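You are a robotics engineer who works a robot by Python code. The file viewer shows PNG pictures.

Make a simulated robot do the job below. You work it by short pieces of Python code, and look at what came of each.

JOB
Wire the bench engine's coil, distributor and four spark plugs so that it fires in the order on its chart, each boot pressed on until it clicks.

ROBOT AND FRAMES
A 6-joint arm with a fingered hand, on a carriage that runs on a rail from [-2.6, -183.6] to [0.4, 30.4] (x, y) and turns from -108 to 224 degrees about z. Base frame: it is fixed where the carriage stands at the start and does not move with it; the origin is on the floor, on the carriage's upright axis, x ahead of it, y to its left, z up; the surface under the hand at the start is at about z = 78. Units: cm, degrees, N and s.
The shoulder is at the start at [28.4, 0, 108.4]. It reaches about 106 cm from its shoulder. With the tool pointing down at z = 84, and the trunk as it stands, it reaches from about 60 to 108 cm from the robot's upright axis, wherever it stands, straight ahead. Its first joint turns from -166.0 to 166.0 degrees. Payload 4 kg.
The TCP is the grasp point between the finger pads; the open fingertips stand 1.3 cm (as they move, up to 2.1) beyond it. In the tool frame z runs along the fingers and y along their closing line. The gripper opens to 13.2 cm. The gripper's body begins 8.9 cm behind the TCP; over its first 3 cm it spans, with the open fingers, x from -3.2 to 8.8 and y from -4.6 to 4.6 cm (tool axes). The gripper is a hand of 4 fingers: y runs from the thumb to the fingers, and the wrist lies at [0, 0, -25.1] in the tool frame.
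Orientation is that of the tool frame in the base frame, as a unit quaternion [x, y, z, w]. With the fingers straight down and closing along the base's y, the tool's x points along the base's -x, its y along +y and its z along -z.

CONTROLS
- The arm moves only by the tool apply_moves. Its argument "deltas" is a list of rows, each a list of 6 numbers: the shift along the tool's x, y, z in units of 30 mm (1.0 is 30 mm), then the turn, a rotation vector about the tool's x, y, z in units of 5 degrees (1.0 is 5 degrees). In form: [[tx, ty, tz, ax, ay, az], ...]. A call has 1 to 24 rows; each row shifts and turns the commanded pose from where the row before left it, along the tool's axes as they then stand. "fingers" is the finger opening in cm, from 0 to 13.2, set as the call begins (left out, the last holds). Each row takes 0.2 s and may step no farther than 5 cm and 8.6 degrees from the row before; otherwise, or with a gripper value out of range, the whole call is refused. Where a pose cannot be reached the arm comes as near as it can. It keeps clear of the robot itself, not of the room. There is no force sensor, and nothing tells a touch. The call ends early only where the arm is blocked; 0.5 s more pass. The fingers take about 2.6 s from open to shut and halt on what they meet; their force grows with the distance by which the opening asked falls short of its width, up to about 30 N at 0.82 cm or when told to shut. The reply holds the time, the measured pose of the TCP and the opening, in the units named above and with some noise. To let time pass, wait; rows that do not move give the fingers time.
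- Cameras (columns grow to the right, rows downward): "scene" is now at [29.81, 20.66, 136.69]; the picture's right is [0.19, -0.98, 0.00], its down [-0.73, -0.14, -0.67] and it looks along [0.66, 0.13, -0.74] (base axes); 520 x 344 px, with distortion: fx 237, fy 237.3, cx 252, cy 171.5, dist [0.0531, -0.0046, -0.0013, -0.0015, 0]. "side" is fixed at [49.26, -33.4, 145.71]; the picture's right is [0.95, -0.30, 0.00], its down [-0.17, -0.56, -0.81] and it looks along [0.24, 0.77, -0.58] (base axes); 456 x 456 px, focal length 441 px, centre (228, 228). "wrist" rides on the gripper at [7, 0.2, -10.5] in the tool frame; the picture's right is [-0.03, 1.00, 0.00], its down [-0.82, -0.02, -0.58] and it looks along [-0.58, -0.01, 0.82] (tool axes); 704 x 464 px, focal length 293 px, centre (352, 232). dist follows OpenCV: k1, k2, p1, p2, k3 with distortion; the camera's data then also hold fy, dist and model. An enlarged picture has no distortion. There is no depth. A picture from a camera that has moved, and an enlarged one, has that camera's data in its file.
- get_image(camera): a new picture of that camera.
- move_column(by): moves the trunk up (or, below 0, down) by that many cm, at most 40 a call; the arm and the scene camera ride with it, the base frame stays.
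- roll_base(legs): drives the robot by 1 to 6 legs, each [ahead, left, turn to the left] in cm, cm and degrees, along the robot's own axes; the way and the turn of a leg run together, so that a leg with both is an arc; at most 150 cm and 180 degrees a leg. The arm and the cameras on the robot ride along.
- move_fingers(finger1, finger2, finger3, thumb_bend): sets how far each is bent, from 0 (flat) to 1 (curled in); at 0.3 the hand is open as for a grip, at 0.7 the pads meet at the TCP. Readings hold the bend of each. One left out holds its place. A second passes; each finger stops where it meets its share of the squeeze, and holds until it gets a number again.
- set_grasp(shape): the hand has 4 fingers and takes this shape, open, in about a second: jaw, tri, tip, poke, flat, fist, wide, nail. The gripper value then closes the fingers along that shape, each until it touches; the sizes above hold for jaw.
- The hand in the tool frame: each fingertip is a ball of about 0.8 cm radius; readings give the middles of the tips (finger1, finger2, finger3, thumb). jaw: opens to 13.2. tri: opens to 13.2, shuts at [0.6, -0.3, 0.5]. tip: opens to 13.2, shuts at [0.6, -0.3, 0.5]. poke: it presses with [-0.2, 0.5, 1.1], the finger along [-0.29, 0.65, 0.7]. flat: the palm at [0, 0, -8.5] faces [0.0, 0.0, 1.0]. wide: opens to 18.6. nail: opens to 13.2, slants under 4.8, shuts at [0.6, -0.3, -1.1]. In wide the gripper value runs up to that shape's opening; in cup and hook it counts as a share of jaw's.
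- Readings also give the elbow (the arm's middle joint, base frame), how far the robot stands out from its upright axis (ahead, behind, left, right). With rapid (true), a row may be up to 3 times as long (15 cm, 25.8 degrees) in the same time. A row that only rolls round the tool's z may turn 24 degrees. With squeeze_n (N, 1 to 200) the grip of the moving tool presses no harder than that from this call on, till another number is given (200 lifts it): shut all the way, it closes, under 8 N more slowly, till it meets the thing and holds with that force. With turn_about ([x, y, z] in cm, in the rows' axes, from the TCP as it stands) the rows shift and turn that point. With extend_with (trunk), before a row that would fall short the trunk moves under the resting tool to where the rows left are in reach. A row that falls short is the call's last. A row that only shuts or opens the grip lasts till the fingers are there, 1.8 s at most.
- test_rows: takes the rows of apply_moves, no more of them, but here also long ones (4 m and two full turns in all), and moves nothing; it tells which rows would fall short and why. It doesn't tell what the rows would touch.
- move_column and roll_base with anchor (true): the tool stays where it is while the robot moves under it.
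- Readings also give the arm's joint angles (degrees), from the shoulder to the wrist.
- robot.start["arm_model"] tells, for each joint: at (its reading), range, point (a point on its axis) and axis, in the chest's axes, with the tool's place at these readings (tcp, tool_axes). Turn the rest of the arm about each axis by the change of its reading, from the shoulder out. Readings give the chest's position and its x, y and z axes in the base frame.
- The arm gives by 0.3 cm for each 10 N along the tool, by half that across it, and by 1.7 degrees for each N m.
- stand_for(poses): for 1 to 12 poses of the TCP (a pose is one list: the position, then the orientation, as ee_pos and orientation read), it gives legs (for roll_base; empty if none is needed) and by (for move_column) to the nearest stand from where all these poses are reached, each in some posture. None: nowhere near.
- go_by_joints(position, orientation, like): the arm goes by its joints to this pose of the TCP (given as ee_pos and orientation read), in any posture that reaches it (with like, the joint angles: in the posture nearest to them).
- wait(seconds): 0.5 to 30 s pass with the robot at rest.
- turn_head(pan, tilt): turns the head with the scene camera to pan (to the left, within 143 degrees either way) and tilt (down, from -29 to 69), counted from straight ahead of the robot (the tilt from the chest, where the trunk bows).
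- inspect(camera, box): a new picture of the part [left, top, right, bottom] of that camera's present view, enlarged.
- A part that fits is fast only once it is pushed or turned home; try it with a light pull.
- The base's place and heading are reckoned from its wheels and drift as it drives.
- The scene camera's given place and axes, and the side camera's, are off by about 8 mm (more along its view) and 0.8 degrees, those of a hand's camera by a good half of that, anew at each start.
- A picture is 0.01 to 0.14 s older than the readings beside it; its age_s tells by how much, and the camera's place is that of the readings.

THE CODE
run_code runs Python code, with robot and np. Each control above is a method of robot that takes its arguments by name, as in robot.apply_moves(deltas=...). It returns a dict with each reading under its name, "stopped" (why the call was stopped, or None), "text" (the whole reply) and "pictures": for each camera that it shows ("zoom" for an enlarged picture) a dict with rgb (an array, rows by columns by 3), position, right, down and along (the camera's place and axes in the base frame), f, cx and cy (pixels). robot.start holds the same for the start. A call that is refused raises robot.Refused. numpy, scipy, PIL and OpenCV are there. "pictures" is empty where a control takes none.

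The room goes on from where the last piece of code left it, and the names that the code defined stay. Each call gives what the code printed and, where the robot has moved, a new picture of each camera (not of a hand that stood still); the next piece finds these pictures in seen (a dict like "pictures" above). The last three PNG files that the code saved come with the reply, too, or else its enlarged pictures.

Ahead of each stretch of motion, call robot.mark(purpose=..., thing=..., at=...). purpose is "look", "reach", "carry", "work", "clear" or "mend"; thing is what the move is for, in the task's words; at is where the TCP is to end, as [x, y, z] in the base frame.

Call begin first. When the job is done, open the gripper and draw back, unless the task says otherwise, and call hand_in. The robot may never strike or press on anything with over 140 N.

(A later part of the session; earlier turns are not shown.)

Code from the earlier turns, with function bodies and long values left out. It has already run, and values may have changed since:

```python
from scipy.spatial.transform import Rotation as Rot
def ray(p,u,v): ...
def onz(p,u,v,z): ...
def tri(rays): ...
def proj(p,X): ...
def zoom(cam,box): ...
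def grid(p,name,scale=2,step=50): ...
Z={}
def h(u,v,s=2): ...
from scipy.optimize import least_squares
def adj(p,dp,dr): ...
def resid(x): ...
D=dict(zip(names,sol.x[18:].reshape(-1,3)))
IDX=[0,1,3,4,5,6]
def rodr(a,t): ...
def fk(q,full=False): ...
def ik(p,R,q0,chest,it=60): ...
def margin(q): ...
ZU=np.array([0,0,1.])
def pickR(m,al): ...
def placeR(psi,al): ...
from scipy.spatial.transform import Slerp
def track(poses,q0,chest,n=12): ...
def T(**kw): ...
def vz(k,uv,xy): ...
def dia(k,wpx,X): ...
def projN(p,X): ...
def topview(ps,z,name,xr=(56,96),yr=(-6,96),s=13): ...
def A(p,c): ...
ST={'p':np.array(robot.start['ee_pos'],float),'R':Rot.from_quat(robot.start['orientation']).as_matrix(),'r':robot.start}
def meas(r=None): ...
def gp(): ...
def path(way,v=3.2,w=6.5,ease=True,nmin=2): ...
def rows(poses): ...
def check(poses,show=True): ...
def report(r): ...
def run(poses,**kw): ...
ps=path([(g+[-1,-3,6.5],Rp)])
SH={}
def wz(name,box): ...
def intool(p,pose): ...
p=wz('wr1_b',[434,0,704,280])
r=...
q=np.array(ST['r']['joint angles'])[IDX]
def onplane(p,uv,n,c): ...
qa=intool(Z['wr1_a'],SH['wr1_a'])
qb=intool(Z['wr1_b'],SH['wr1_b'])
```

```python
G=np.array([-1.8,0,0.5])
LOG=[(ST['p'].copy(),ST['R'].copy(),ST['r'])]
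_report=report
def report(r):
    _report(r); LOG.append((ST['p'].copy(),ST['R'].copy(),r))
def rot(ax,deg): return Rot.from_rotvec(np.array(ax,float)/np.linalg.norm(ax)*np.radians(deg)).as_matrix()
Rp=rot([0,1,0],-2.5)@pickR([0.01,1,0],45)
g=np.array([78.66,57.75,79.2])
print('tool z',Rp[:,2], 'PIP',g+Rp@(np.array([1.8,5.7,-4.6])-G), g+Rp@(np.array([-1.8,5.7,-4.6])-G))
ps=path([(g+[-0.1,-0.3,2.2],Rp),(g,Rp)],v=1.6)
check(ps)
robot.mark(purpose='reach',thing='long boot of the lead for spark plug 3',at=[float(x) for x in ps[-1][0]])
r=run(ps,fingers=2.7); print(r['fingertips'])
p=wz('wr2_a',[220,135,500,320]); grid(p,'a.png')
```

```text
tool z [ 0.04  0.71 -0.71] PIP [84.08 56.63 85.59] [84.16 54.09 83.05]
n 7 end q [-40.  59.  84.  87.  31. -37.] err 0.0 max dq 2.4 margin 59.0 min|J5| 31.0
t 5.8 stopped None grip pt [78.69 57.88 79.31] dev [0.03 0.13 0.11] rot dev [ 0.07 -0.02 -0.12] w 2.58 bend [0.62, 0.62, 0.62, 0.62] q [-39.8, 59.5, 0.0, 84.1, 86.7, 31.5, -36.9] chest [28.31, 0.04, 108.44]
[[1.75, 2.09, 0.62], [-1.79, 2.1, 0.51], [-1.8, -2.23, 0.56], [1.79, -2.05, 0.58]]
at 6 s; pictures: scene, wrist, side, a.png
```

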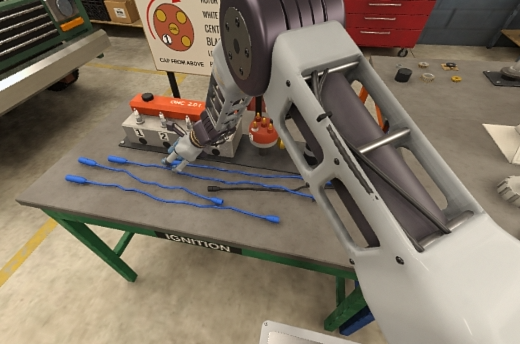

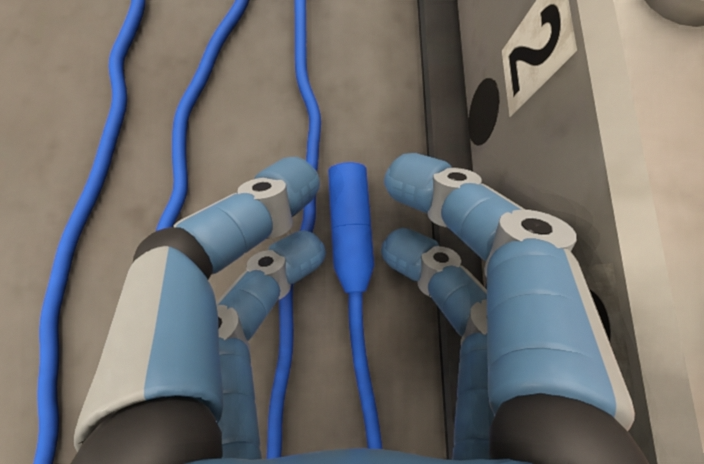

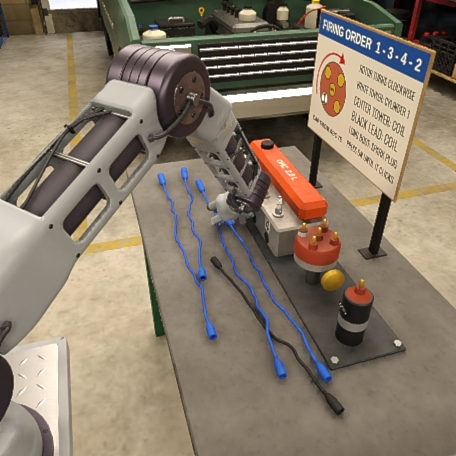

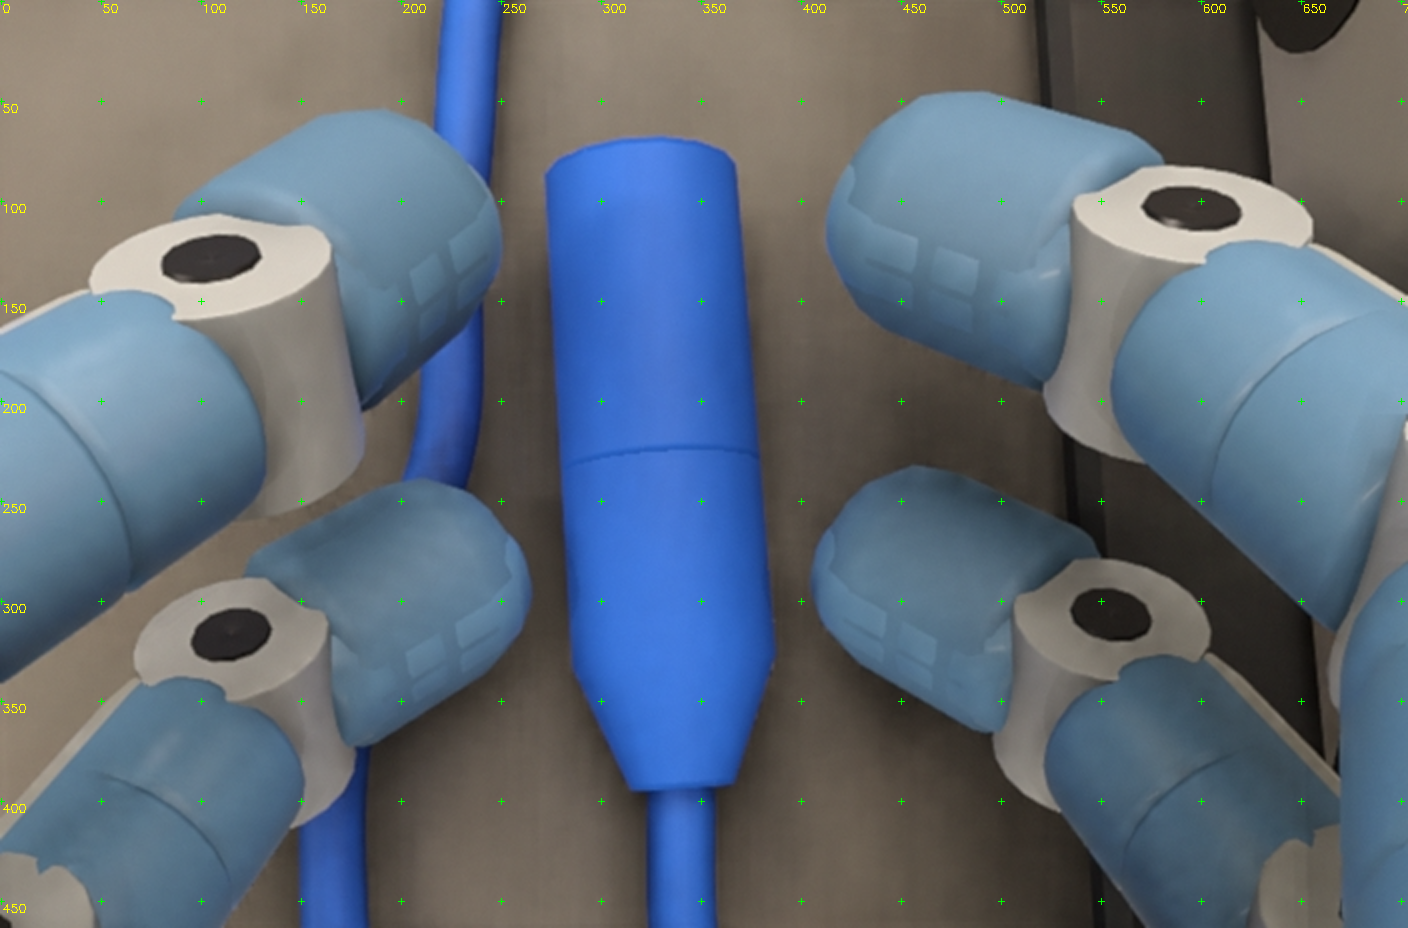

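```python
q1=intool(Z['wr1_a'],SH['wr1_a']); q2=intool(Z['wr2_a'],SH['wr2_a'])
print([q2[x].round(3).tolist() for x in('position','right','down','along')])
for nm,w1,w2,a,b in [('mouth',np.hypot(769-639,156-151),np.hypot(736-545,178-165),(704,154),(640,171)),('shoulder',np.hypot(786-651,485-478),np.hypot(774-573,668-660),(718,482),(673,664))]:
    dd=(Z['wr2_a']['position']-Z['wr1_a']['position'])@Z['wr1_a']['along']
    d2=dd/(w2/w1-1); o,d=ray(q2,*h(*b)); X=o+d*d2/(d@q2['along'])
    print(nm,dd,d2,'dia',w2/2/q2['f']*d2,'tool',X,'base',meas()[0]+meas()[1]@X, tri([ray(Z['wr1_a'],*h(*a)),ray(Z['wr2_a'],*h(*b))]))
# finger gap as scale
print('gap f2-f3 px',811-531,'depth if gap 2.73',2.73*q2['f']/((811-531)/2))
```

```text
[[6.953, 0.205, -10.551], [-0.025, 1.0, 0.002], [-0.817, -0.019, -0.577], [-0.577, -0.016, 0.817]]
mouth 6.918993000000001 14.673122558590874 dia 1.9116989385662653 tool [ 1.08 -0.21  3.26] base [78.52 61.87 79.4 ] (array([78.45, 60.52, 82.72]), [0.01, 0.01])
shoulder 6.918993000000001 14.176270594974042 dia 1.9407148599371533 tool [-2.62  0.03  0.05] base [78.72 56.98 79.06] (array([78.67, 56.95, 79.67]), [0.02, 0.02])
gap f2-f3 px 280 depth if gap 2.73 14.32665
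at 6 s; pictures: none, as the robot has not moved
```

```python
r=robot.move_fingers(finger2=0.75,finger3=0.75); report(r); print(r['text'])
p=wz('wr3_a',[220,135,500,320]); grid(p,'a.png')
```

```text
t 6.7 stopped None grip pt [78.7  57.88 79.28] dev [0.04 0.13 0.08] rot dev [ 0.07 -0.02 -0.12] w 2.73 bend [0.62, 0.68, 0.65, 0.62] q [-39.8, 59.5, 0.0, 84.1, 86.8, 31.4, -36.9] chest [28.32, 0.05, 108.43]
t: 6.7
ee_pos: [78.64, 58.8, 80.91]
orientation: [0.651, 0.655, 0.287, -0.255]
width: 2.73
shape: fingers
bend: [0.62, 0.68, 0.65, 0.62]
fingertips: [[1.75, 2.09, 0.62], [-1.83, 1.28, 0.38], [-1.77, -1.6, 0.49], [1.79, -2.05, 0.58]]
joint angles: [-39.8, 59.5, 0.0, 84.1, 86.8, 31.4, -36.9]
elbow: [58.1, 24.87, 126.66]
trunk travel left (down, up): [-40.0, 22.8]
robot x, y, heading: [-0.1, 0.13, -0.1]
stands out: [84.4, 30.0, 61.9, 206.8]
chest position: [28.32, 0.05, 108.43]
chest axes: [[1.0, 0.0, 0.0], [0.0, 1.0, 0.0], [0.0, 0.0, 1.0]]
head pan, tilt: [11.2, 47.8]
at 7 s; pictures: scene, wrist, side, a.png
```

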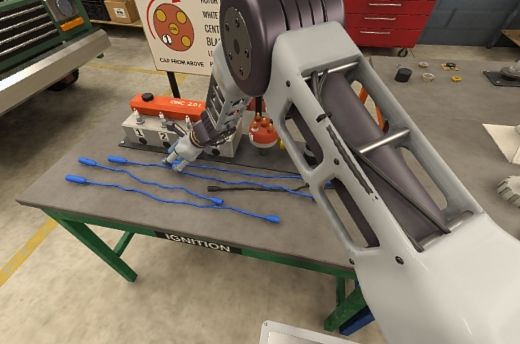

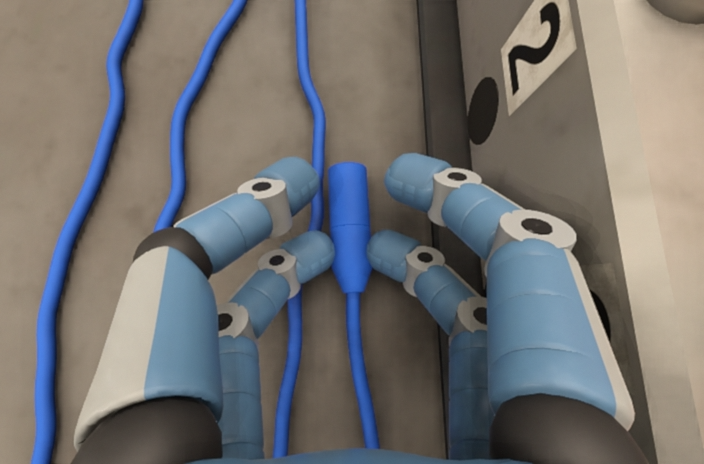

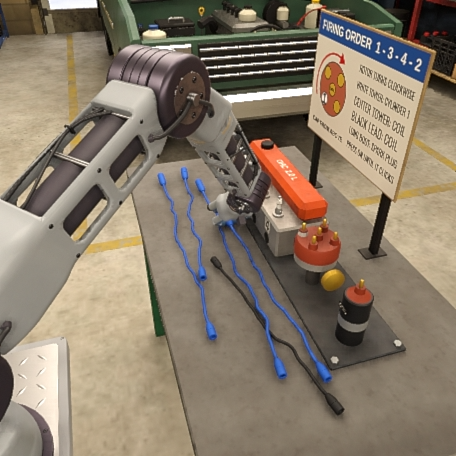

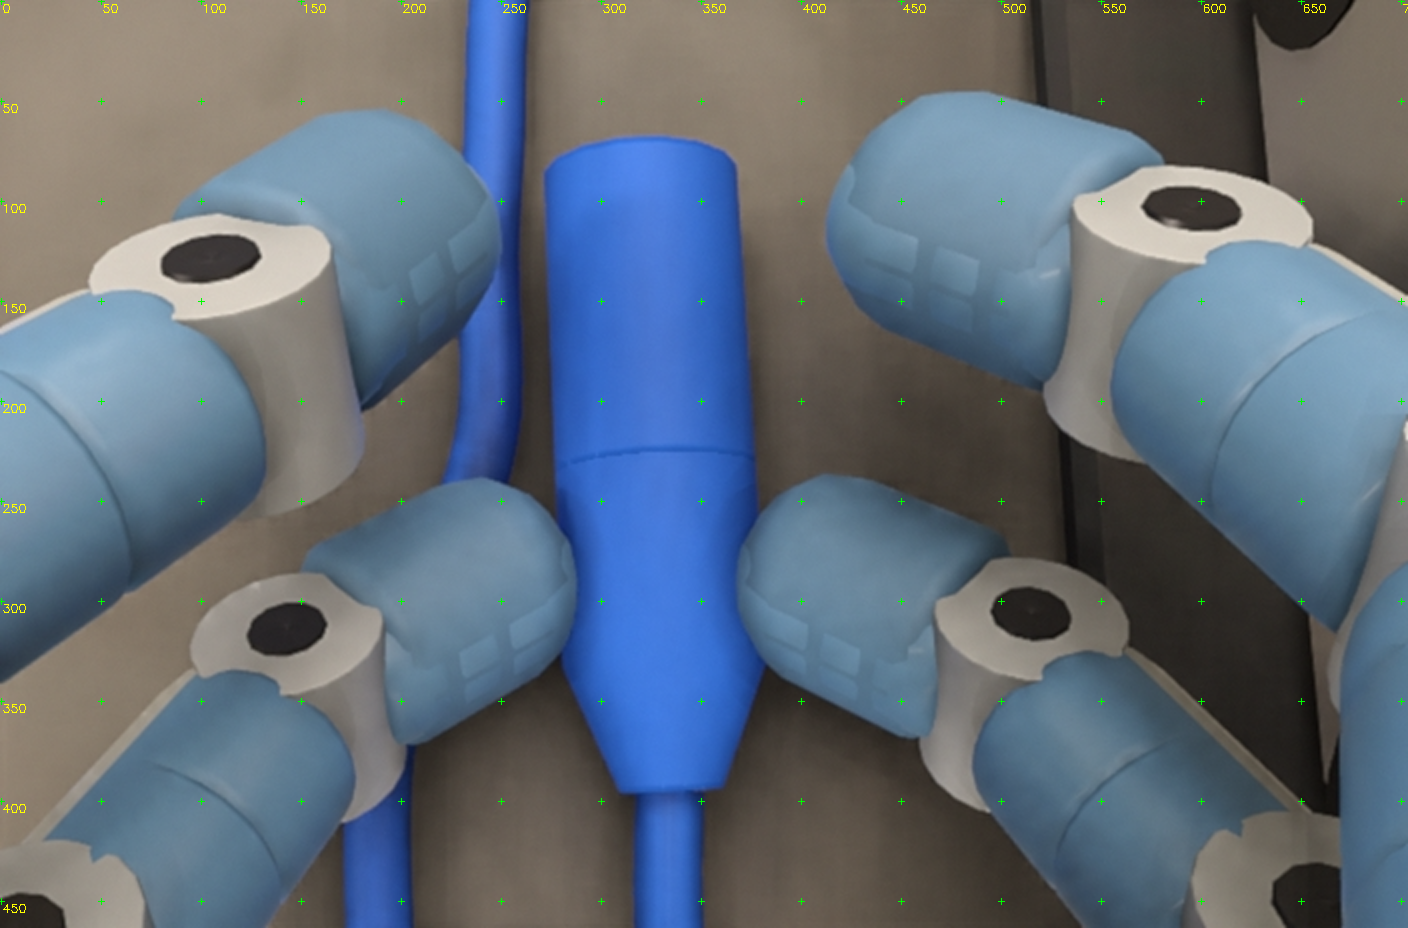

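```python
ps=path([(gp()+[-0.2,0,1.5],ST['R']),(gp()+[-1.5,0.5,6],ST['R'])],v=1.6)
robot.mark(purpose='carry',thing='long boot of the lead for spark plug 3',at=[float(x) for x in ps[-1][0]])
r=run(ps); print(r['fingertips'])
p=wz('wr4_a',[220,135,500,320]); grid(p,'a.png')
```

```text
t 8.3 stopped None grip pt [77.07 58.44 85.52] dev [-0.09  0.19  0.32] rot dev [ 0.06 -0.08  0.03] w 2.73 bend [0.62, 0.68, 0.65, 0.62] q [-41.0, 52.4, 0.0, 87.9, 82.4, 30.9, -30.7] chest [28.32, 0.05, 108.44]
[[1.75, 2.09, 0.62], [-1.83, 1.28, 0.38], [-1.77, -1.6, 0.49], [1.79, -2.05, 0.58]]
at 8 s; pictures: scene, wrist, side, a.png
```

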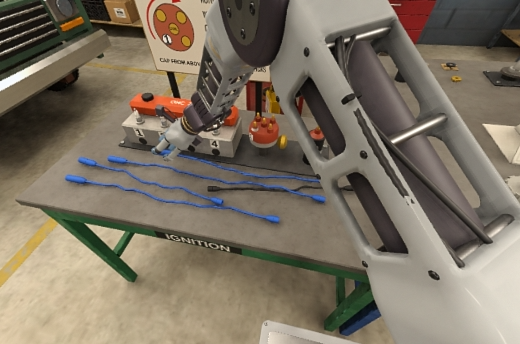

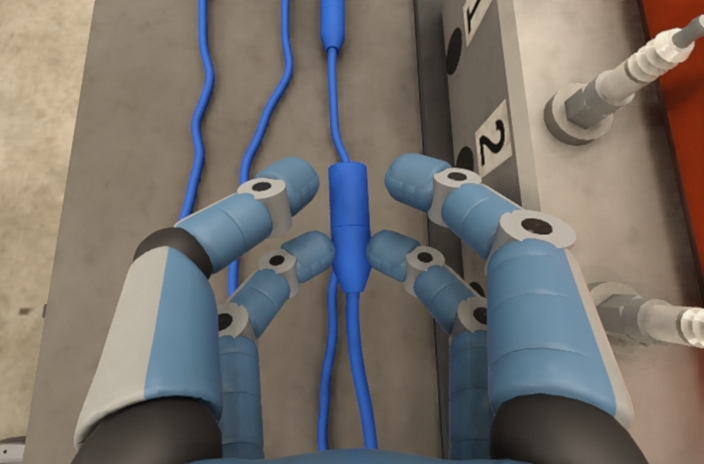

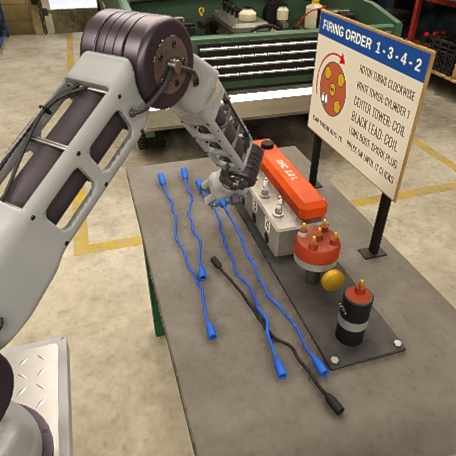

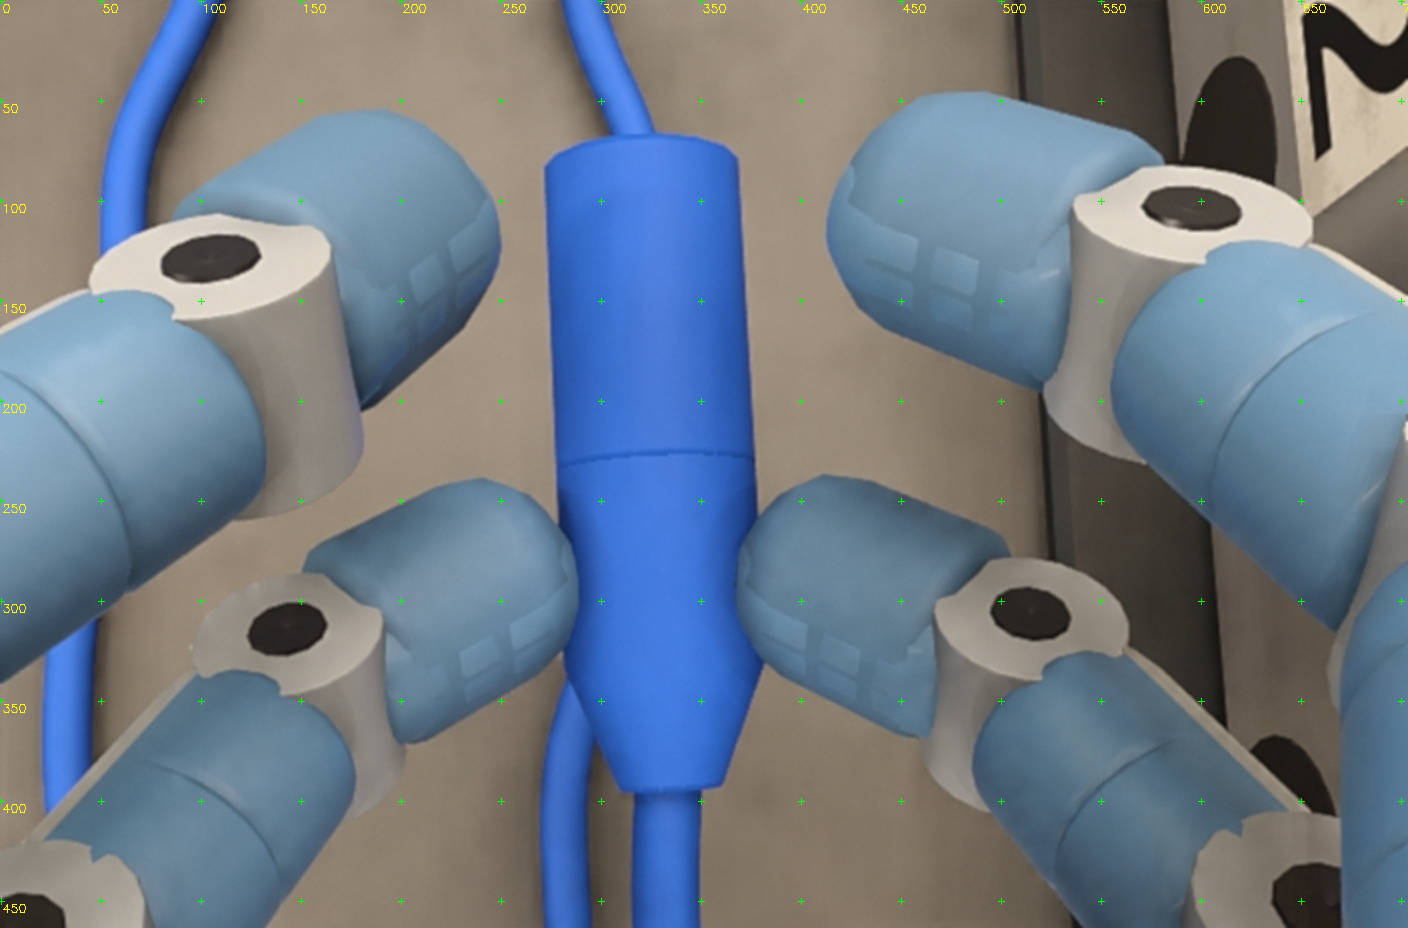

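```python
R3=placeR(10,44)
def mid(Ra,Rb,s): return Slerp([0,1],Rot.from_matrix([Ra,Rb]))(s).as_matrix()
ps=path([([77.0,58.5,93],mid(ST['R'],R3,.45)),([81,57,97.8],mid(ST['R'],R3,.85)),([87.4,55,98.0],R3)],v=2.5)
check(ps)
robot.mark(purpose='carry',thing='long boot of the lead for spark plug 3',at=[float(x) for x in ps[-1][0]])
r=run(ps); print(r['fingertips'])
p=wz('wr5_a',[250,85,460,305]); grid(p,'a.png')
Z['si5']=zoom('side',[225,135,305,215]); grid(Z['si5'],'b.png')
Z['sc5']=zoom('scene',[140,75,230,135]); grid(Z['sc5'],'c.png')
```

```text
n 22 end q [-52.  46.  83. -67.  32.   6.] err 0.0 max dq 9.5 margin 60.0 min|J5| 28.0
t 13.1 stopped None grip pt [87.38 55.31 98.18] dev [-0.01  0.31  0.18] rot dev [-0.04 -0.19 -0.18] w 2.73 bend [0.62, 0.68, 0.65, 0.62] q [-52.8, 46.3, 0.0, 82.2, -66.6, 32.5, 5.6] chest [28.32, 0.05, 108.44]
[[1.75, 2.09, 0.62], [-1.79, 1.19, 0.42], [-1.77, -1.6, 0.49], [1.79, -2.05, 0.58]]
at 13 s; pictures: scene, wrist, side, a.png, b.png, c.png
```

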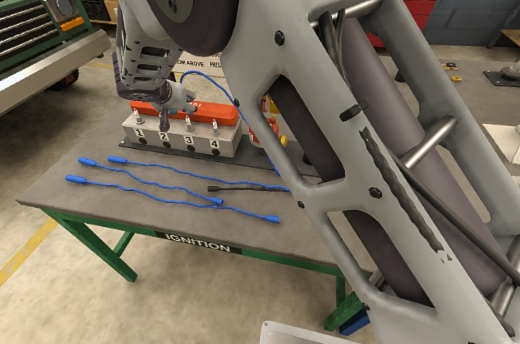

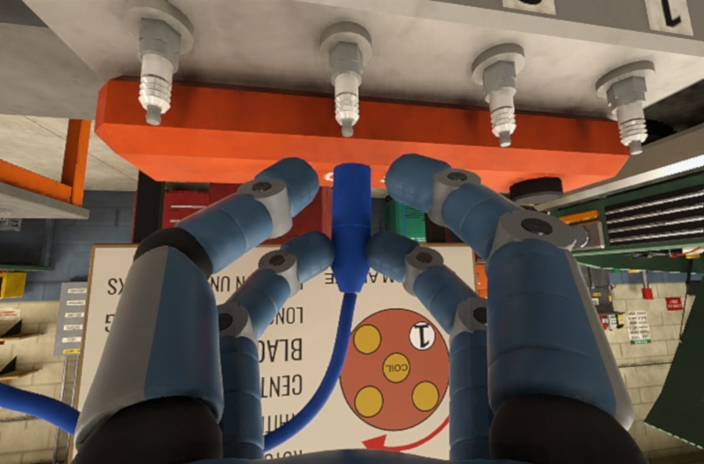

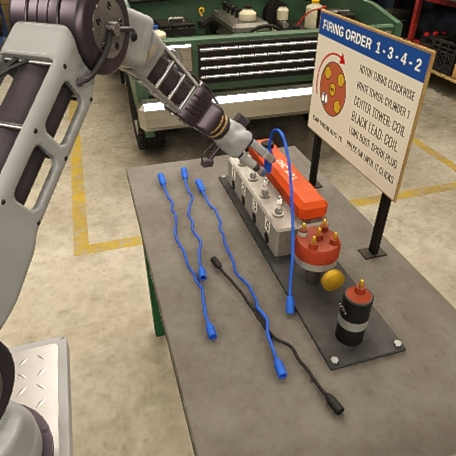

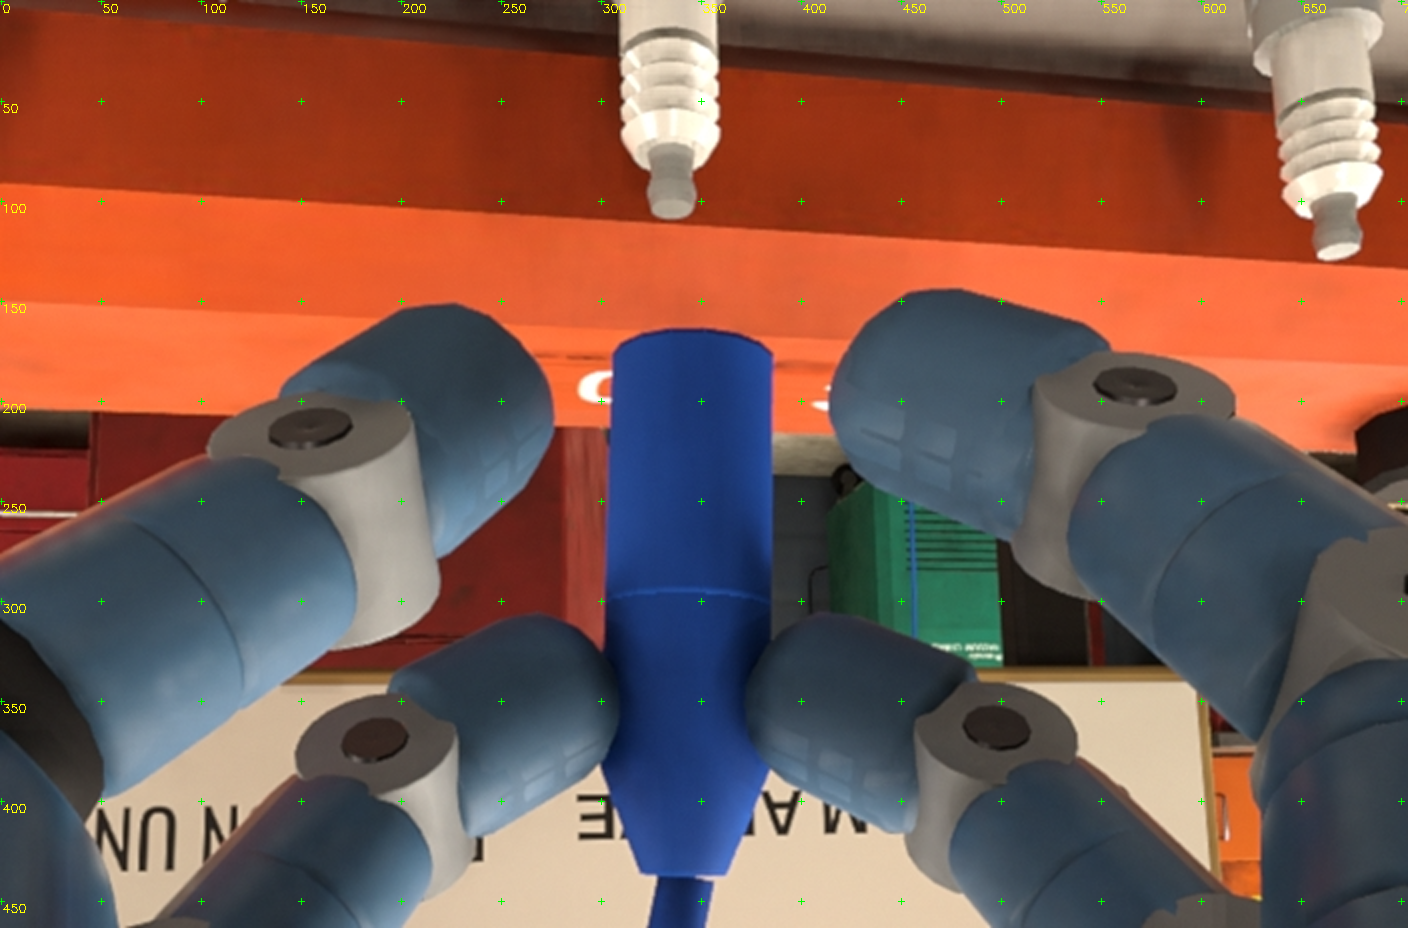

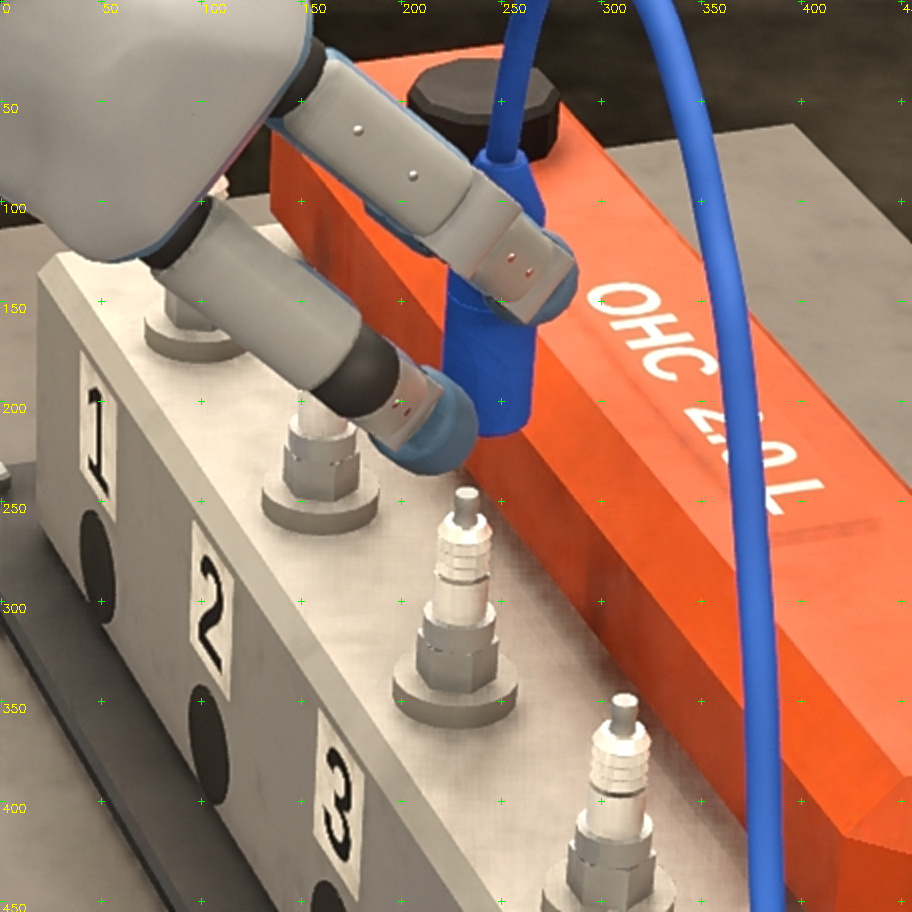

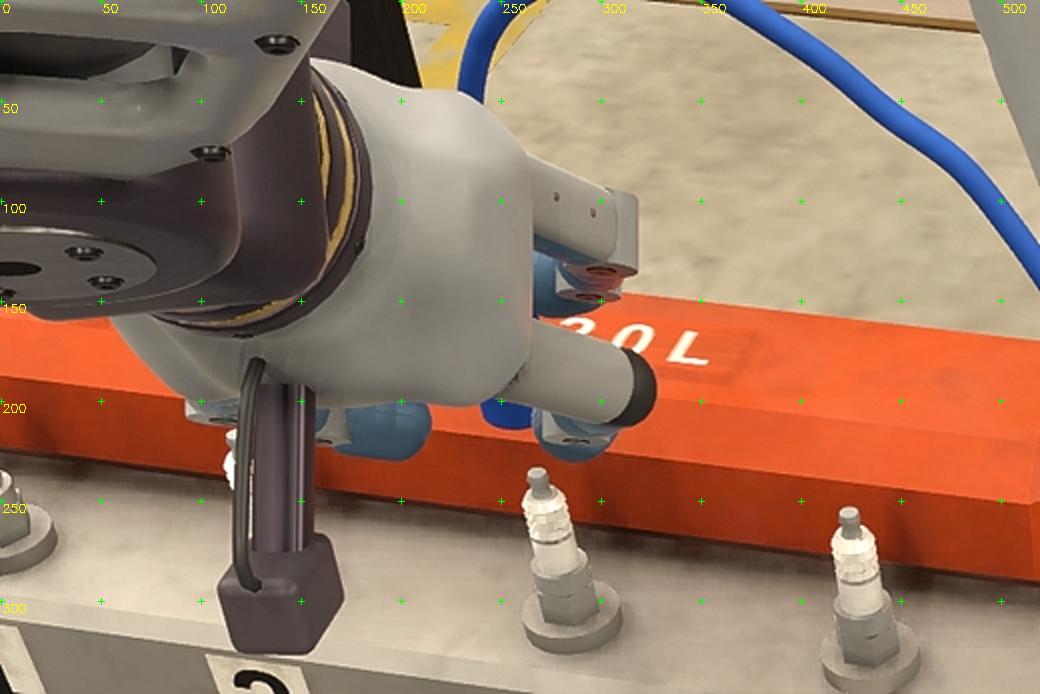

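```python
from scipy.ndimage import map_coordinates, gaussian_filter
def edge(p,a,b,w=4,n=12):
    """a,b in 2x display px; refined edge points in picture px"""
    a=np.array(h(*a));b=np.array(h(*b)); t=(b-a)/np.linalg.norm(b-a); nn=np.array([-t[1],t[0]])
    im=gaussian_filter(p['rgb'].astype(float),(0.8,0.8,0)); s=np.arange(-w,w+.01,.25); out=[]
    for f in np.linspace(0,1,n):
        c=a+(b-a)*f; pts=c[None]+s[:,None]*nn[None]
        col=np.stack([map_coordinates(im[...,i],[pts[:,1],pts[:,0]],order=3,mode='nearest') for i in range(3)],1)
        g=np.linalg.norm(np.gradient(col,axis=0),axis=1); wgt=np.clip(g-0.6*g.max(),0,None)
        out.append(c+nn*(wgt@s)/wgt.sum())
    return np.array(out)
def pin_to(p,uv,X):
    o,d=ray(p,*h(*uv)); q=dict(p); v=X-o; q['position']=o+(v-d*(v@d)); return q
def fitboot(views,X,r0,mouth,zref=None,show=True):
    """views: list of (picture, pin px, [(a,b,side)]); side -1 = left edge in the picture; mouth: (view idx, px of rim centre)"""
    rays=[];PP=[]
    for p,uv,E in views:
        q=pin_to(p,uv,X); PP.append(q)
        if show: print('cam shift',(q['position']-p['position']).round(2))
        for a,b,side in E:
            for e in edge(p,a,b):
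                o,d=ray(q,*e); rays.append((o,d,side,np.array(q['right'])))
    def res(x):
        c=X+[x[0],x[1],2]; ax=np.array([x[2],x[3],1]); o_=[]
        for o,d,side,rt in rays:
            n=np.cross(d,ax); n/=np.linalg.norm(n); n*=np.sign(n@rt)
            o_.append(((o-c)@n-side*x[4])/0.02)
        return np.r_[o_,(x[4]-r0)/0.005,x[2]/0.1,x[3]/0.1]
    s=least_squares(res,[0,0,0,0,r0],loss='soft_l1'); x=s.x
    c=X+[x[0],x[1],2]; ax=np.array([x[2],x[3],1]); ax/=np.linalg.norm(ax)
    o,d=ray(PP[mouth[0]],*h(*mouth[1])); tt=np.linalg.lstsq(np.c_[ax,-d],o-c,rcond=None)[0]; M=c+ax*tt[0]
    if show: print('rms',(np.sqrt(np.mean(s.fun**2))*.02).round(3),'r',x[4].round(3),'mouth - pin',(M-X).round(2),'tilt (top toward x,y) deg',np.degrees(x[2:4]).round(1))
    return M-X,ax
WOFF=np.zeros(3)
dM,ax=fitboot([(Z['wr5_a'],(671,207),[((612,370),(606,600),-1),((772,370),(771,600),1)]),
 (A(Z['si5'],'si'),(466,493),[((444,320),(442,362),-1),((536,332),(531,412),1)])],D['P3'],0.96,(0,(692,356)))
```

```text
cam shift [ 0.02 -0.23 -0.03]
cam shift [ 0.02 -0.01 -0.01]
rms 0.02 r 0.99 mouth - pin [0.43 0.3  1.73] tilt (top toward x,y) deg [-0.2 -1.9]
at 13 s; pictures: none, as the robot has not moved
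```

```python
def align(dM,ax,hh,gap,fr=1.0):
    c=np.cross(ax,ZU); ang=np.degrees(np.arcsin(np.linalg.norm(c)))*fr
    Rc=rot(c,ang) if ang>1e-3 else np.eye(3)
    return gp()-dM+[0,0,gap]+hh*(Rc@ax-ax), Rc@ST['R']
g,R=align(dM,ax,4.3,0.3)
ps=path([(g,R)],v=0.6)
robot.mark(purpose='carry',thing='long boot onto spark plug 3',at=[float(x) for x in ps[-1][0]])
r=run(ps)
p=wz('wr6_a',[270,110,440,300]); grid(p,'a.png')
Z['si6']=zoom('side',[225,135,305,215]); grid(Z['si6'],'b.png')
```

```text
t 14.7 stopped None grip pt [86.88 55.15 96.61] dev [-0.11  0.3   0.04] rot dev [0.19 0.02 0.13] w 2.73 bend [0.62, 0.68, 0.65, 0.62] q [-53.0, 47.2, 0.0, 82.8, -67.1, 32.9, 5.6] chest [28.32, 0.05, 108.43]
at 15 s; pictures: scene, wrist, side, a.png, b.png
```

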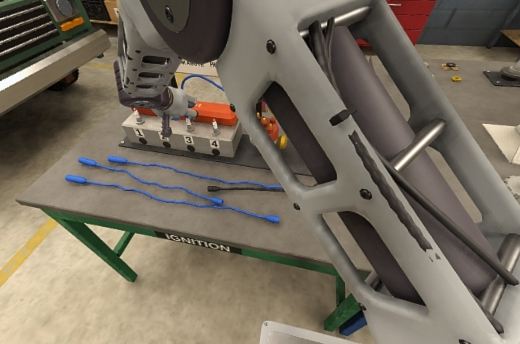

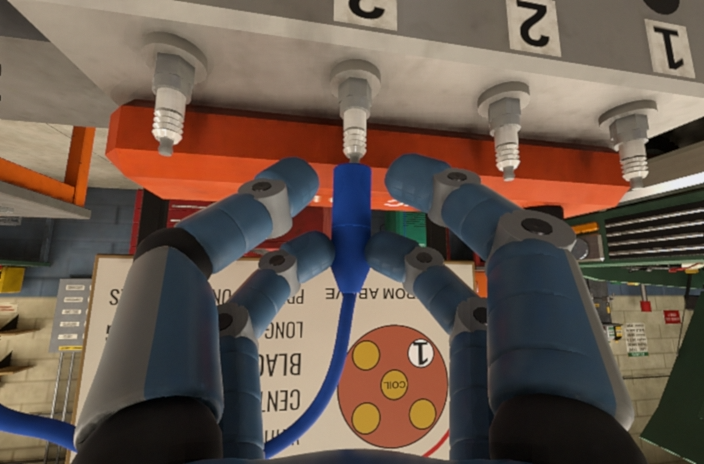

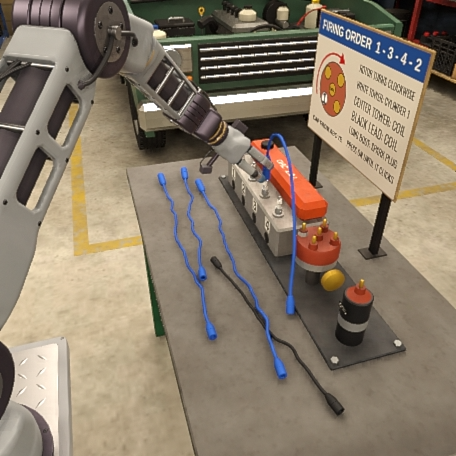

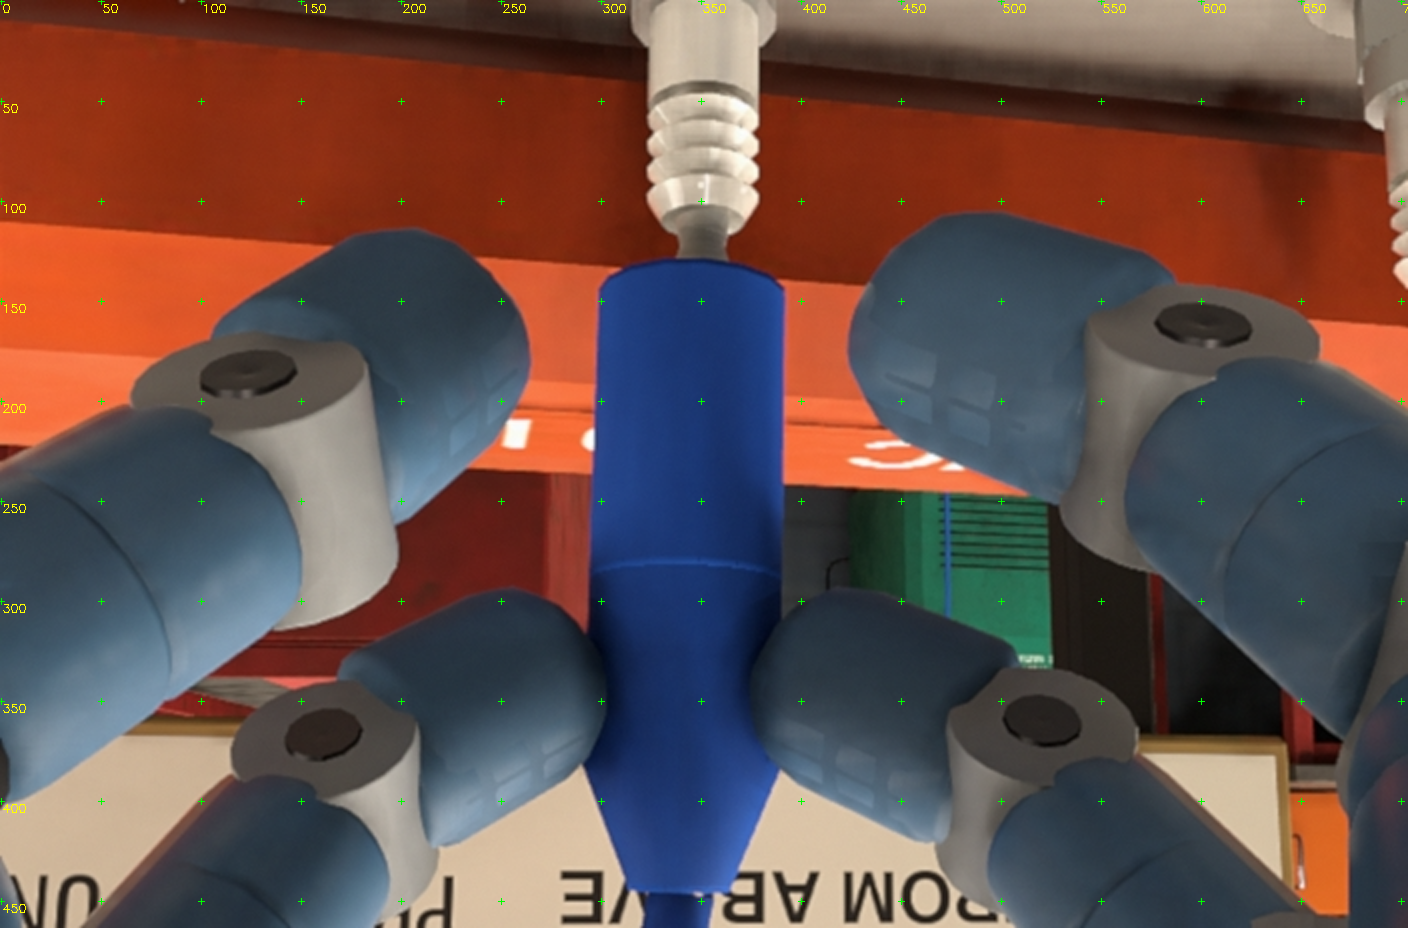

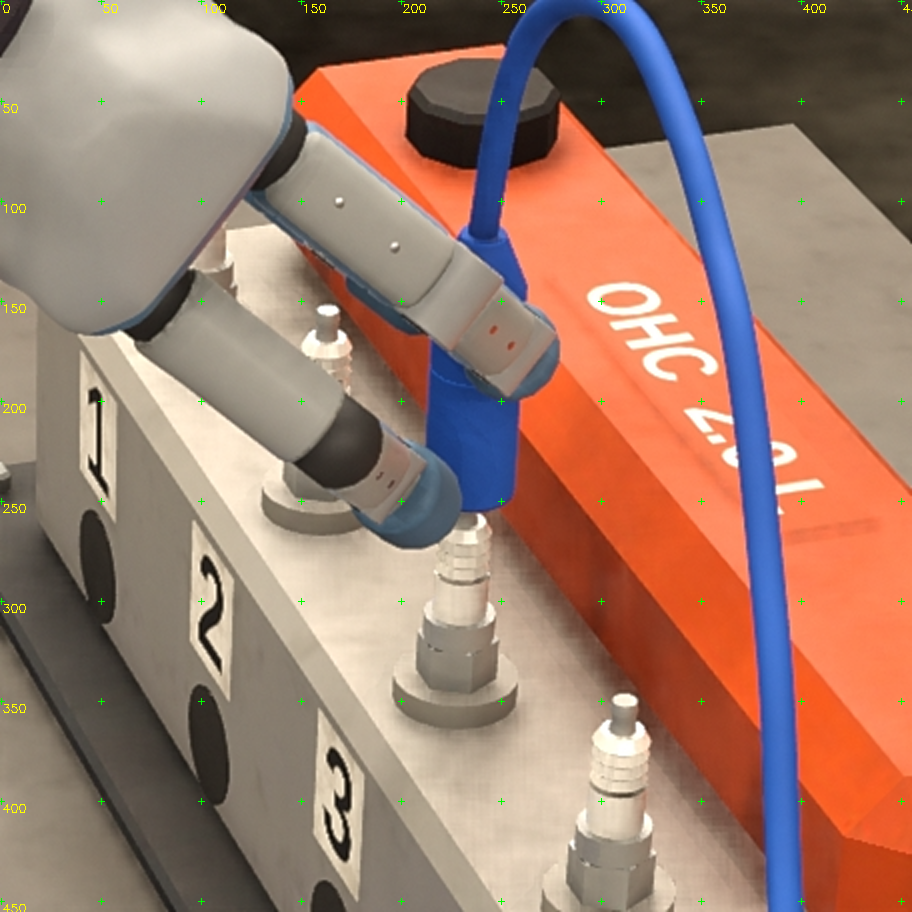

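```python
dM,ax=fitboot([(Z['wr6_a'],(702,275),[((599,310),(590,580),-1),((784,310),(781,580),1)]),
 (A(Z['si6'],'si'),(466,493),[((429,385),(427,440),-1),((519,405),(514,485),1)])],D['P3'],0.98,(0,(691,290)))
g0=gp()-[dM[0],dM[1],0]
ps=path([(g0-[0,0,.5],ST['R']),(g0-[0,0,3.3],ST['R'])],v=0.55)
robot.mark(purpose='work',thing='press the long boot onto spark plug 3',at=[float(x) for x in ps[-1][0]])
r=run(ps); print(r['fingertips'])
p=wz('wr7_a',[270,110,440,300]); grid(p,'a.png')
Z['si7']=zoom('side',[225,135,305,215]); grid(Z['si7'],'b.png')
```

```text
cam shift [ 0.03 -0.23 -0.01]
cam shift [ 0.02 -0.01 -0.01]
rms 0.006 r 0.985 mouth - pin [ 0.02 -0.11  0.17] tilt (top toward x,y) deg [-1.  -0.9]
t 16.8 stopped None grip pt [86.87 55.29 94.16] dev [-0.09  0.34  0.87] rot dev [ 0.41 -0.58  0.33] w 2.73 bend [0.62, 0.69, 0.65, 0.62] q [-53.2, 49.4, 0.0, 83.3, -72.1, 32.1, 11.4] chest [28.29, 0.03, 108.45]
[[1.75, 2.09, 0.62], [-1.76, 1.2, 0.27], [-1.77, -1.6, 0.49], [1.79, -2.05, 0.58]]
at 17 s; pictures: scene, wrist, side, a.png, b.png
```

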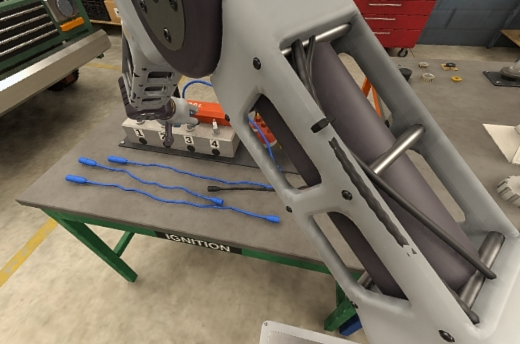

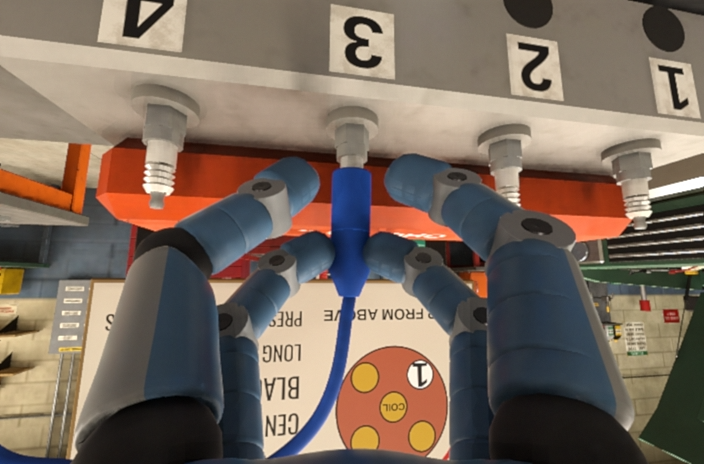

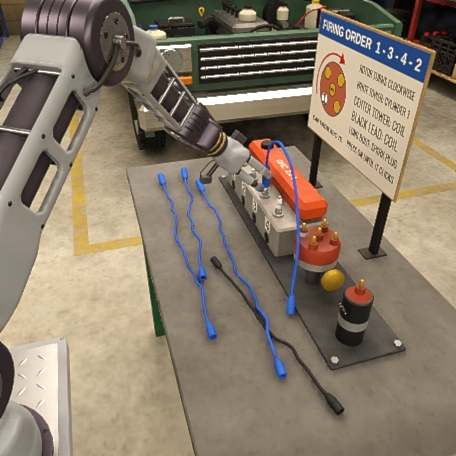

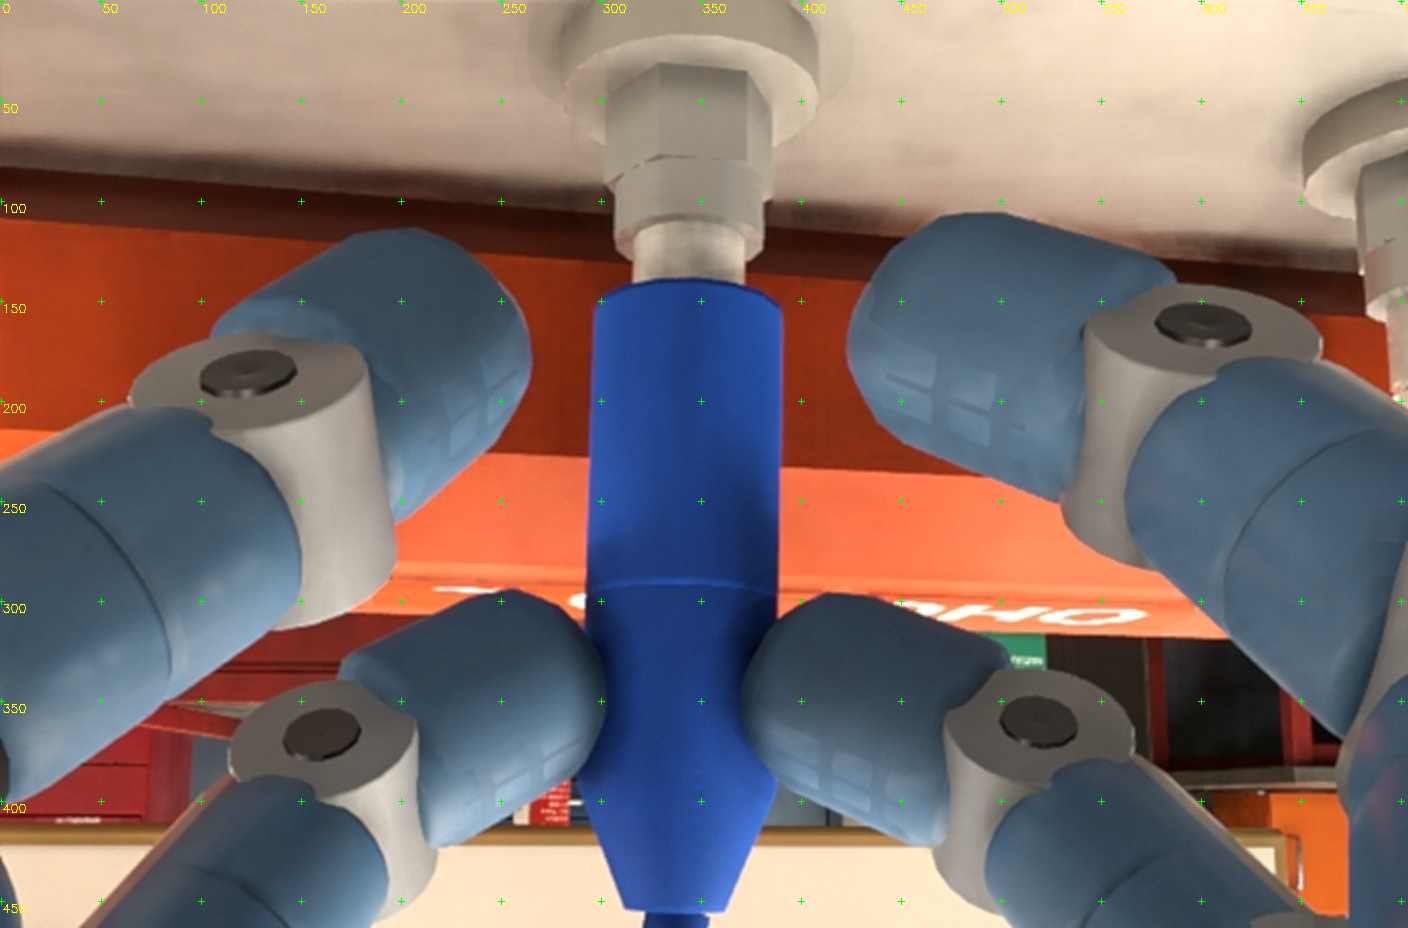

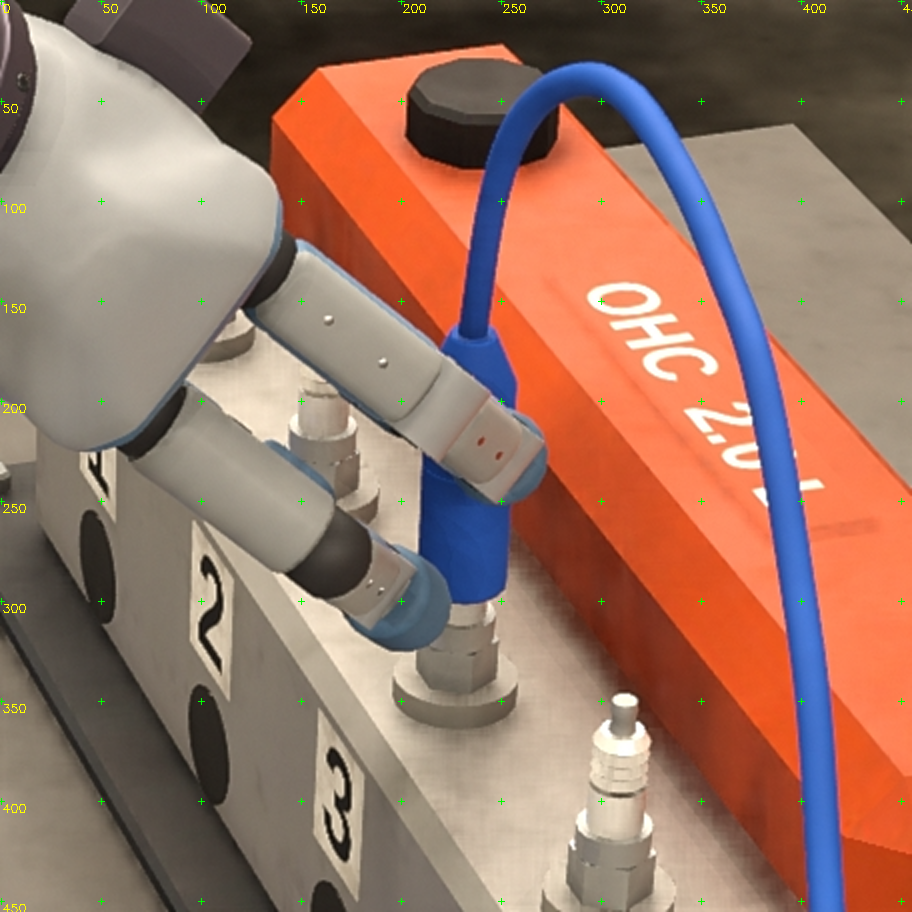

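```python
Xs=D['P3']-[0,0,3.1]
pw=dict(Z['wr7_a']); pw['position']=pw['position']+[0.03,-0.23,-0.02]
print('plug top px',proj(pw,D['P3'])*2+.5,'shoulder px',proj(pw,Xs)*2+.5,'base',proj(pw,D['P3']-[0,0,4.8])*2+.5)
ps_=A(Z['si7'],'si'); uvs=proj(pin_to(ps_,(466,493),D['P3']),Xs)*2+.5
dM,ax=fitboot([(Z['wr7_a'],(689,246),[((594,330),(587,590),-1),((782,330),(778,590),1)]),
 (ps_,tuple(uvs),[((422,480),(419,540),-1),((511,510),(506,580),1)])],Xs,0.98,(0,(688,309)))
for p_,R_,r_ in LOG: print(r_['t'],(meas(r_)[0]-p_).round(2),(fk(np.array(r_['joint angles'])[IDX])[0]+r_['chest position']-p_).round(2))
```

```text
plug top px [689.02 515.79] shoulder px [691.38 233.08] base [692.62  85.23]
cam shift [-0.03 -0.22 -0.14]
cam shift [ 0.02 -0.01 -0.01]
rms 0.014 r 0.994 mouth - pin [ 0.01 -0.    0.71] tilt (top toward x,y) deg [-0.4 -0.9]
4.1 [ 0.04  0.01 -0.05] [-0.11  0.11 -0.03]
5.8 [0.03 0.13 0.11] [-0.13  0.21  0.09]
6.7 [0.04 0.13 0.08] [-0.07  0.22  0.08]
8.3 [-0.09  0.19  0.32] [-0.12  0.12  0.25]
13.1 [-0.01  0.31  0.18] [-0.11  0.43  0.12]
14.7 [-0.11  0.3   0.04] [-0.12  0.2  -0.07]
16.8 [-0.09  0.34  0.87] [-0.19  0.23  0.65]
at 17 s; pictures: none, as the robot has not moved
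```

```python
ps=path([(gp()+[0.12,0.04,-0.5],ST['R'])],v=0.25,ease=False)
r=run(ps); print(r['fingertips'])
p=wz('wr8_a',[270,110,440,300]); grid(p,'a.png')
Z['si8']=zoom('side',[225,135,305,215]); grid(Z['si8'],'b.png')
```

```text
t 17.6 stopped None grip pt [86.97 55.24 93.55] dev [-0.11  0.25  0.76] rot dev [ 0.4  -0.59  0.08] w 2.73 bend [0.62, 0.7, 0.66, 0.62] q [-53.1, 50.0, 0.0, 83.0, -72.9, 31.9, 12.1] chest [28.27, 0.03, 108.45]
[[1.75, 2.09, 0.62], [-1.82, 1.12, 0.2], [-1.8, -1.55, 0.42], [1.79, -2.05, 0.58]]
at 18 s; pictures: scene, wrist, side, a.png, b.png
```

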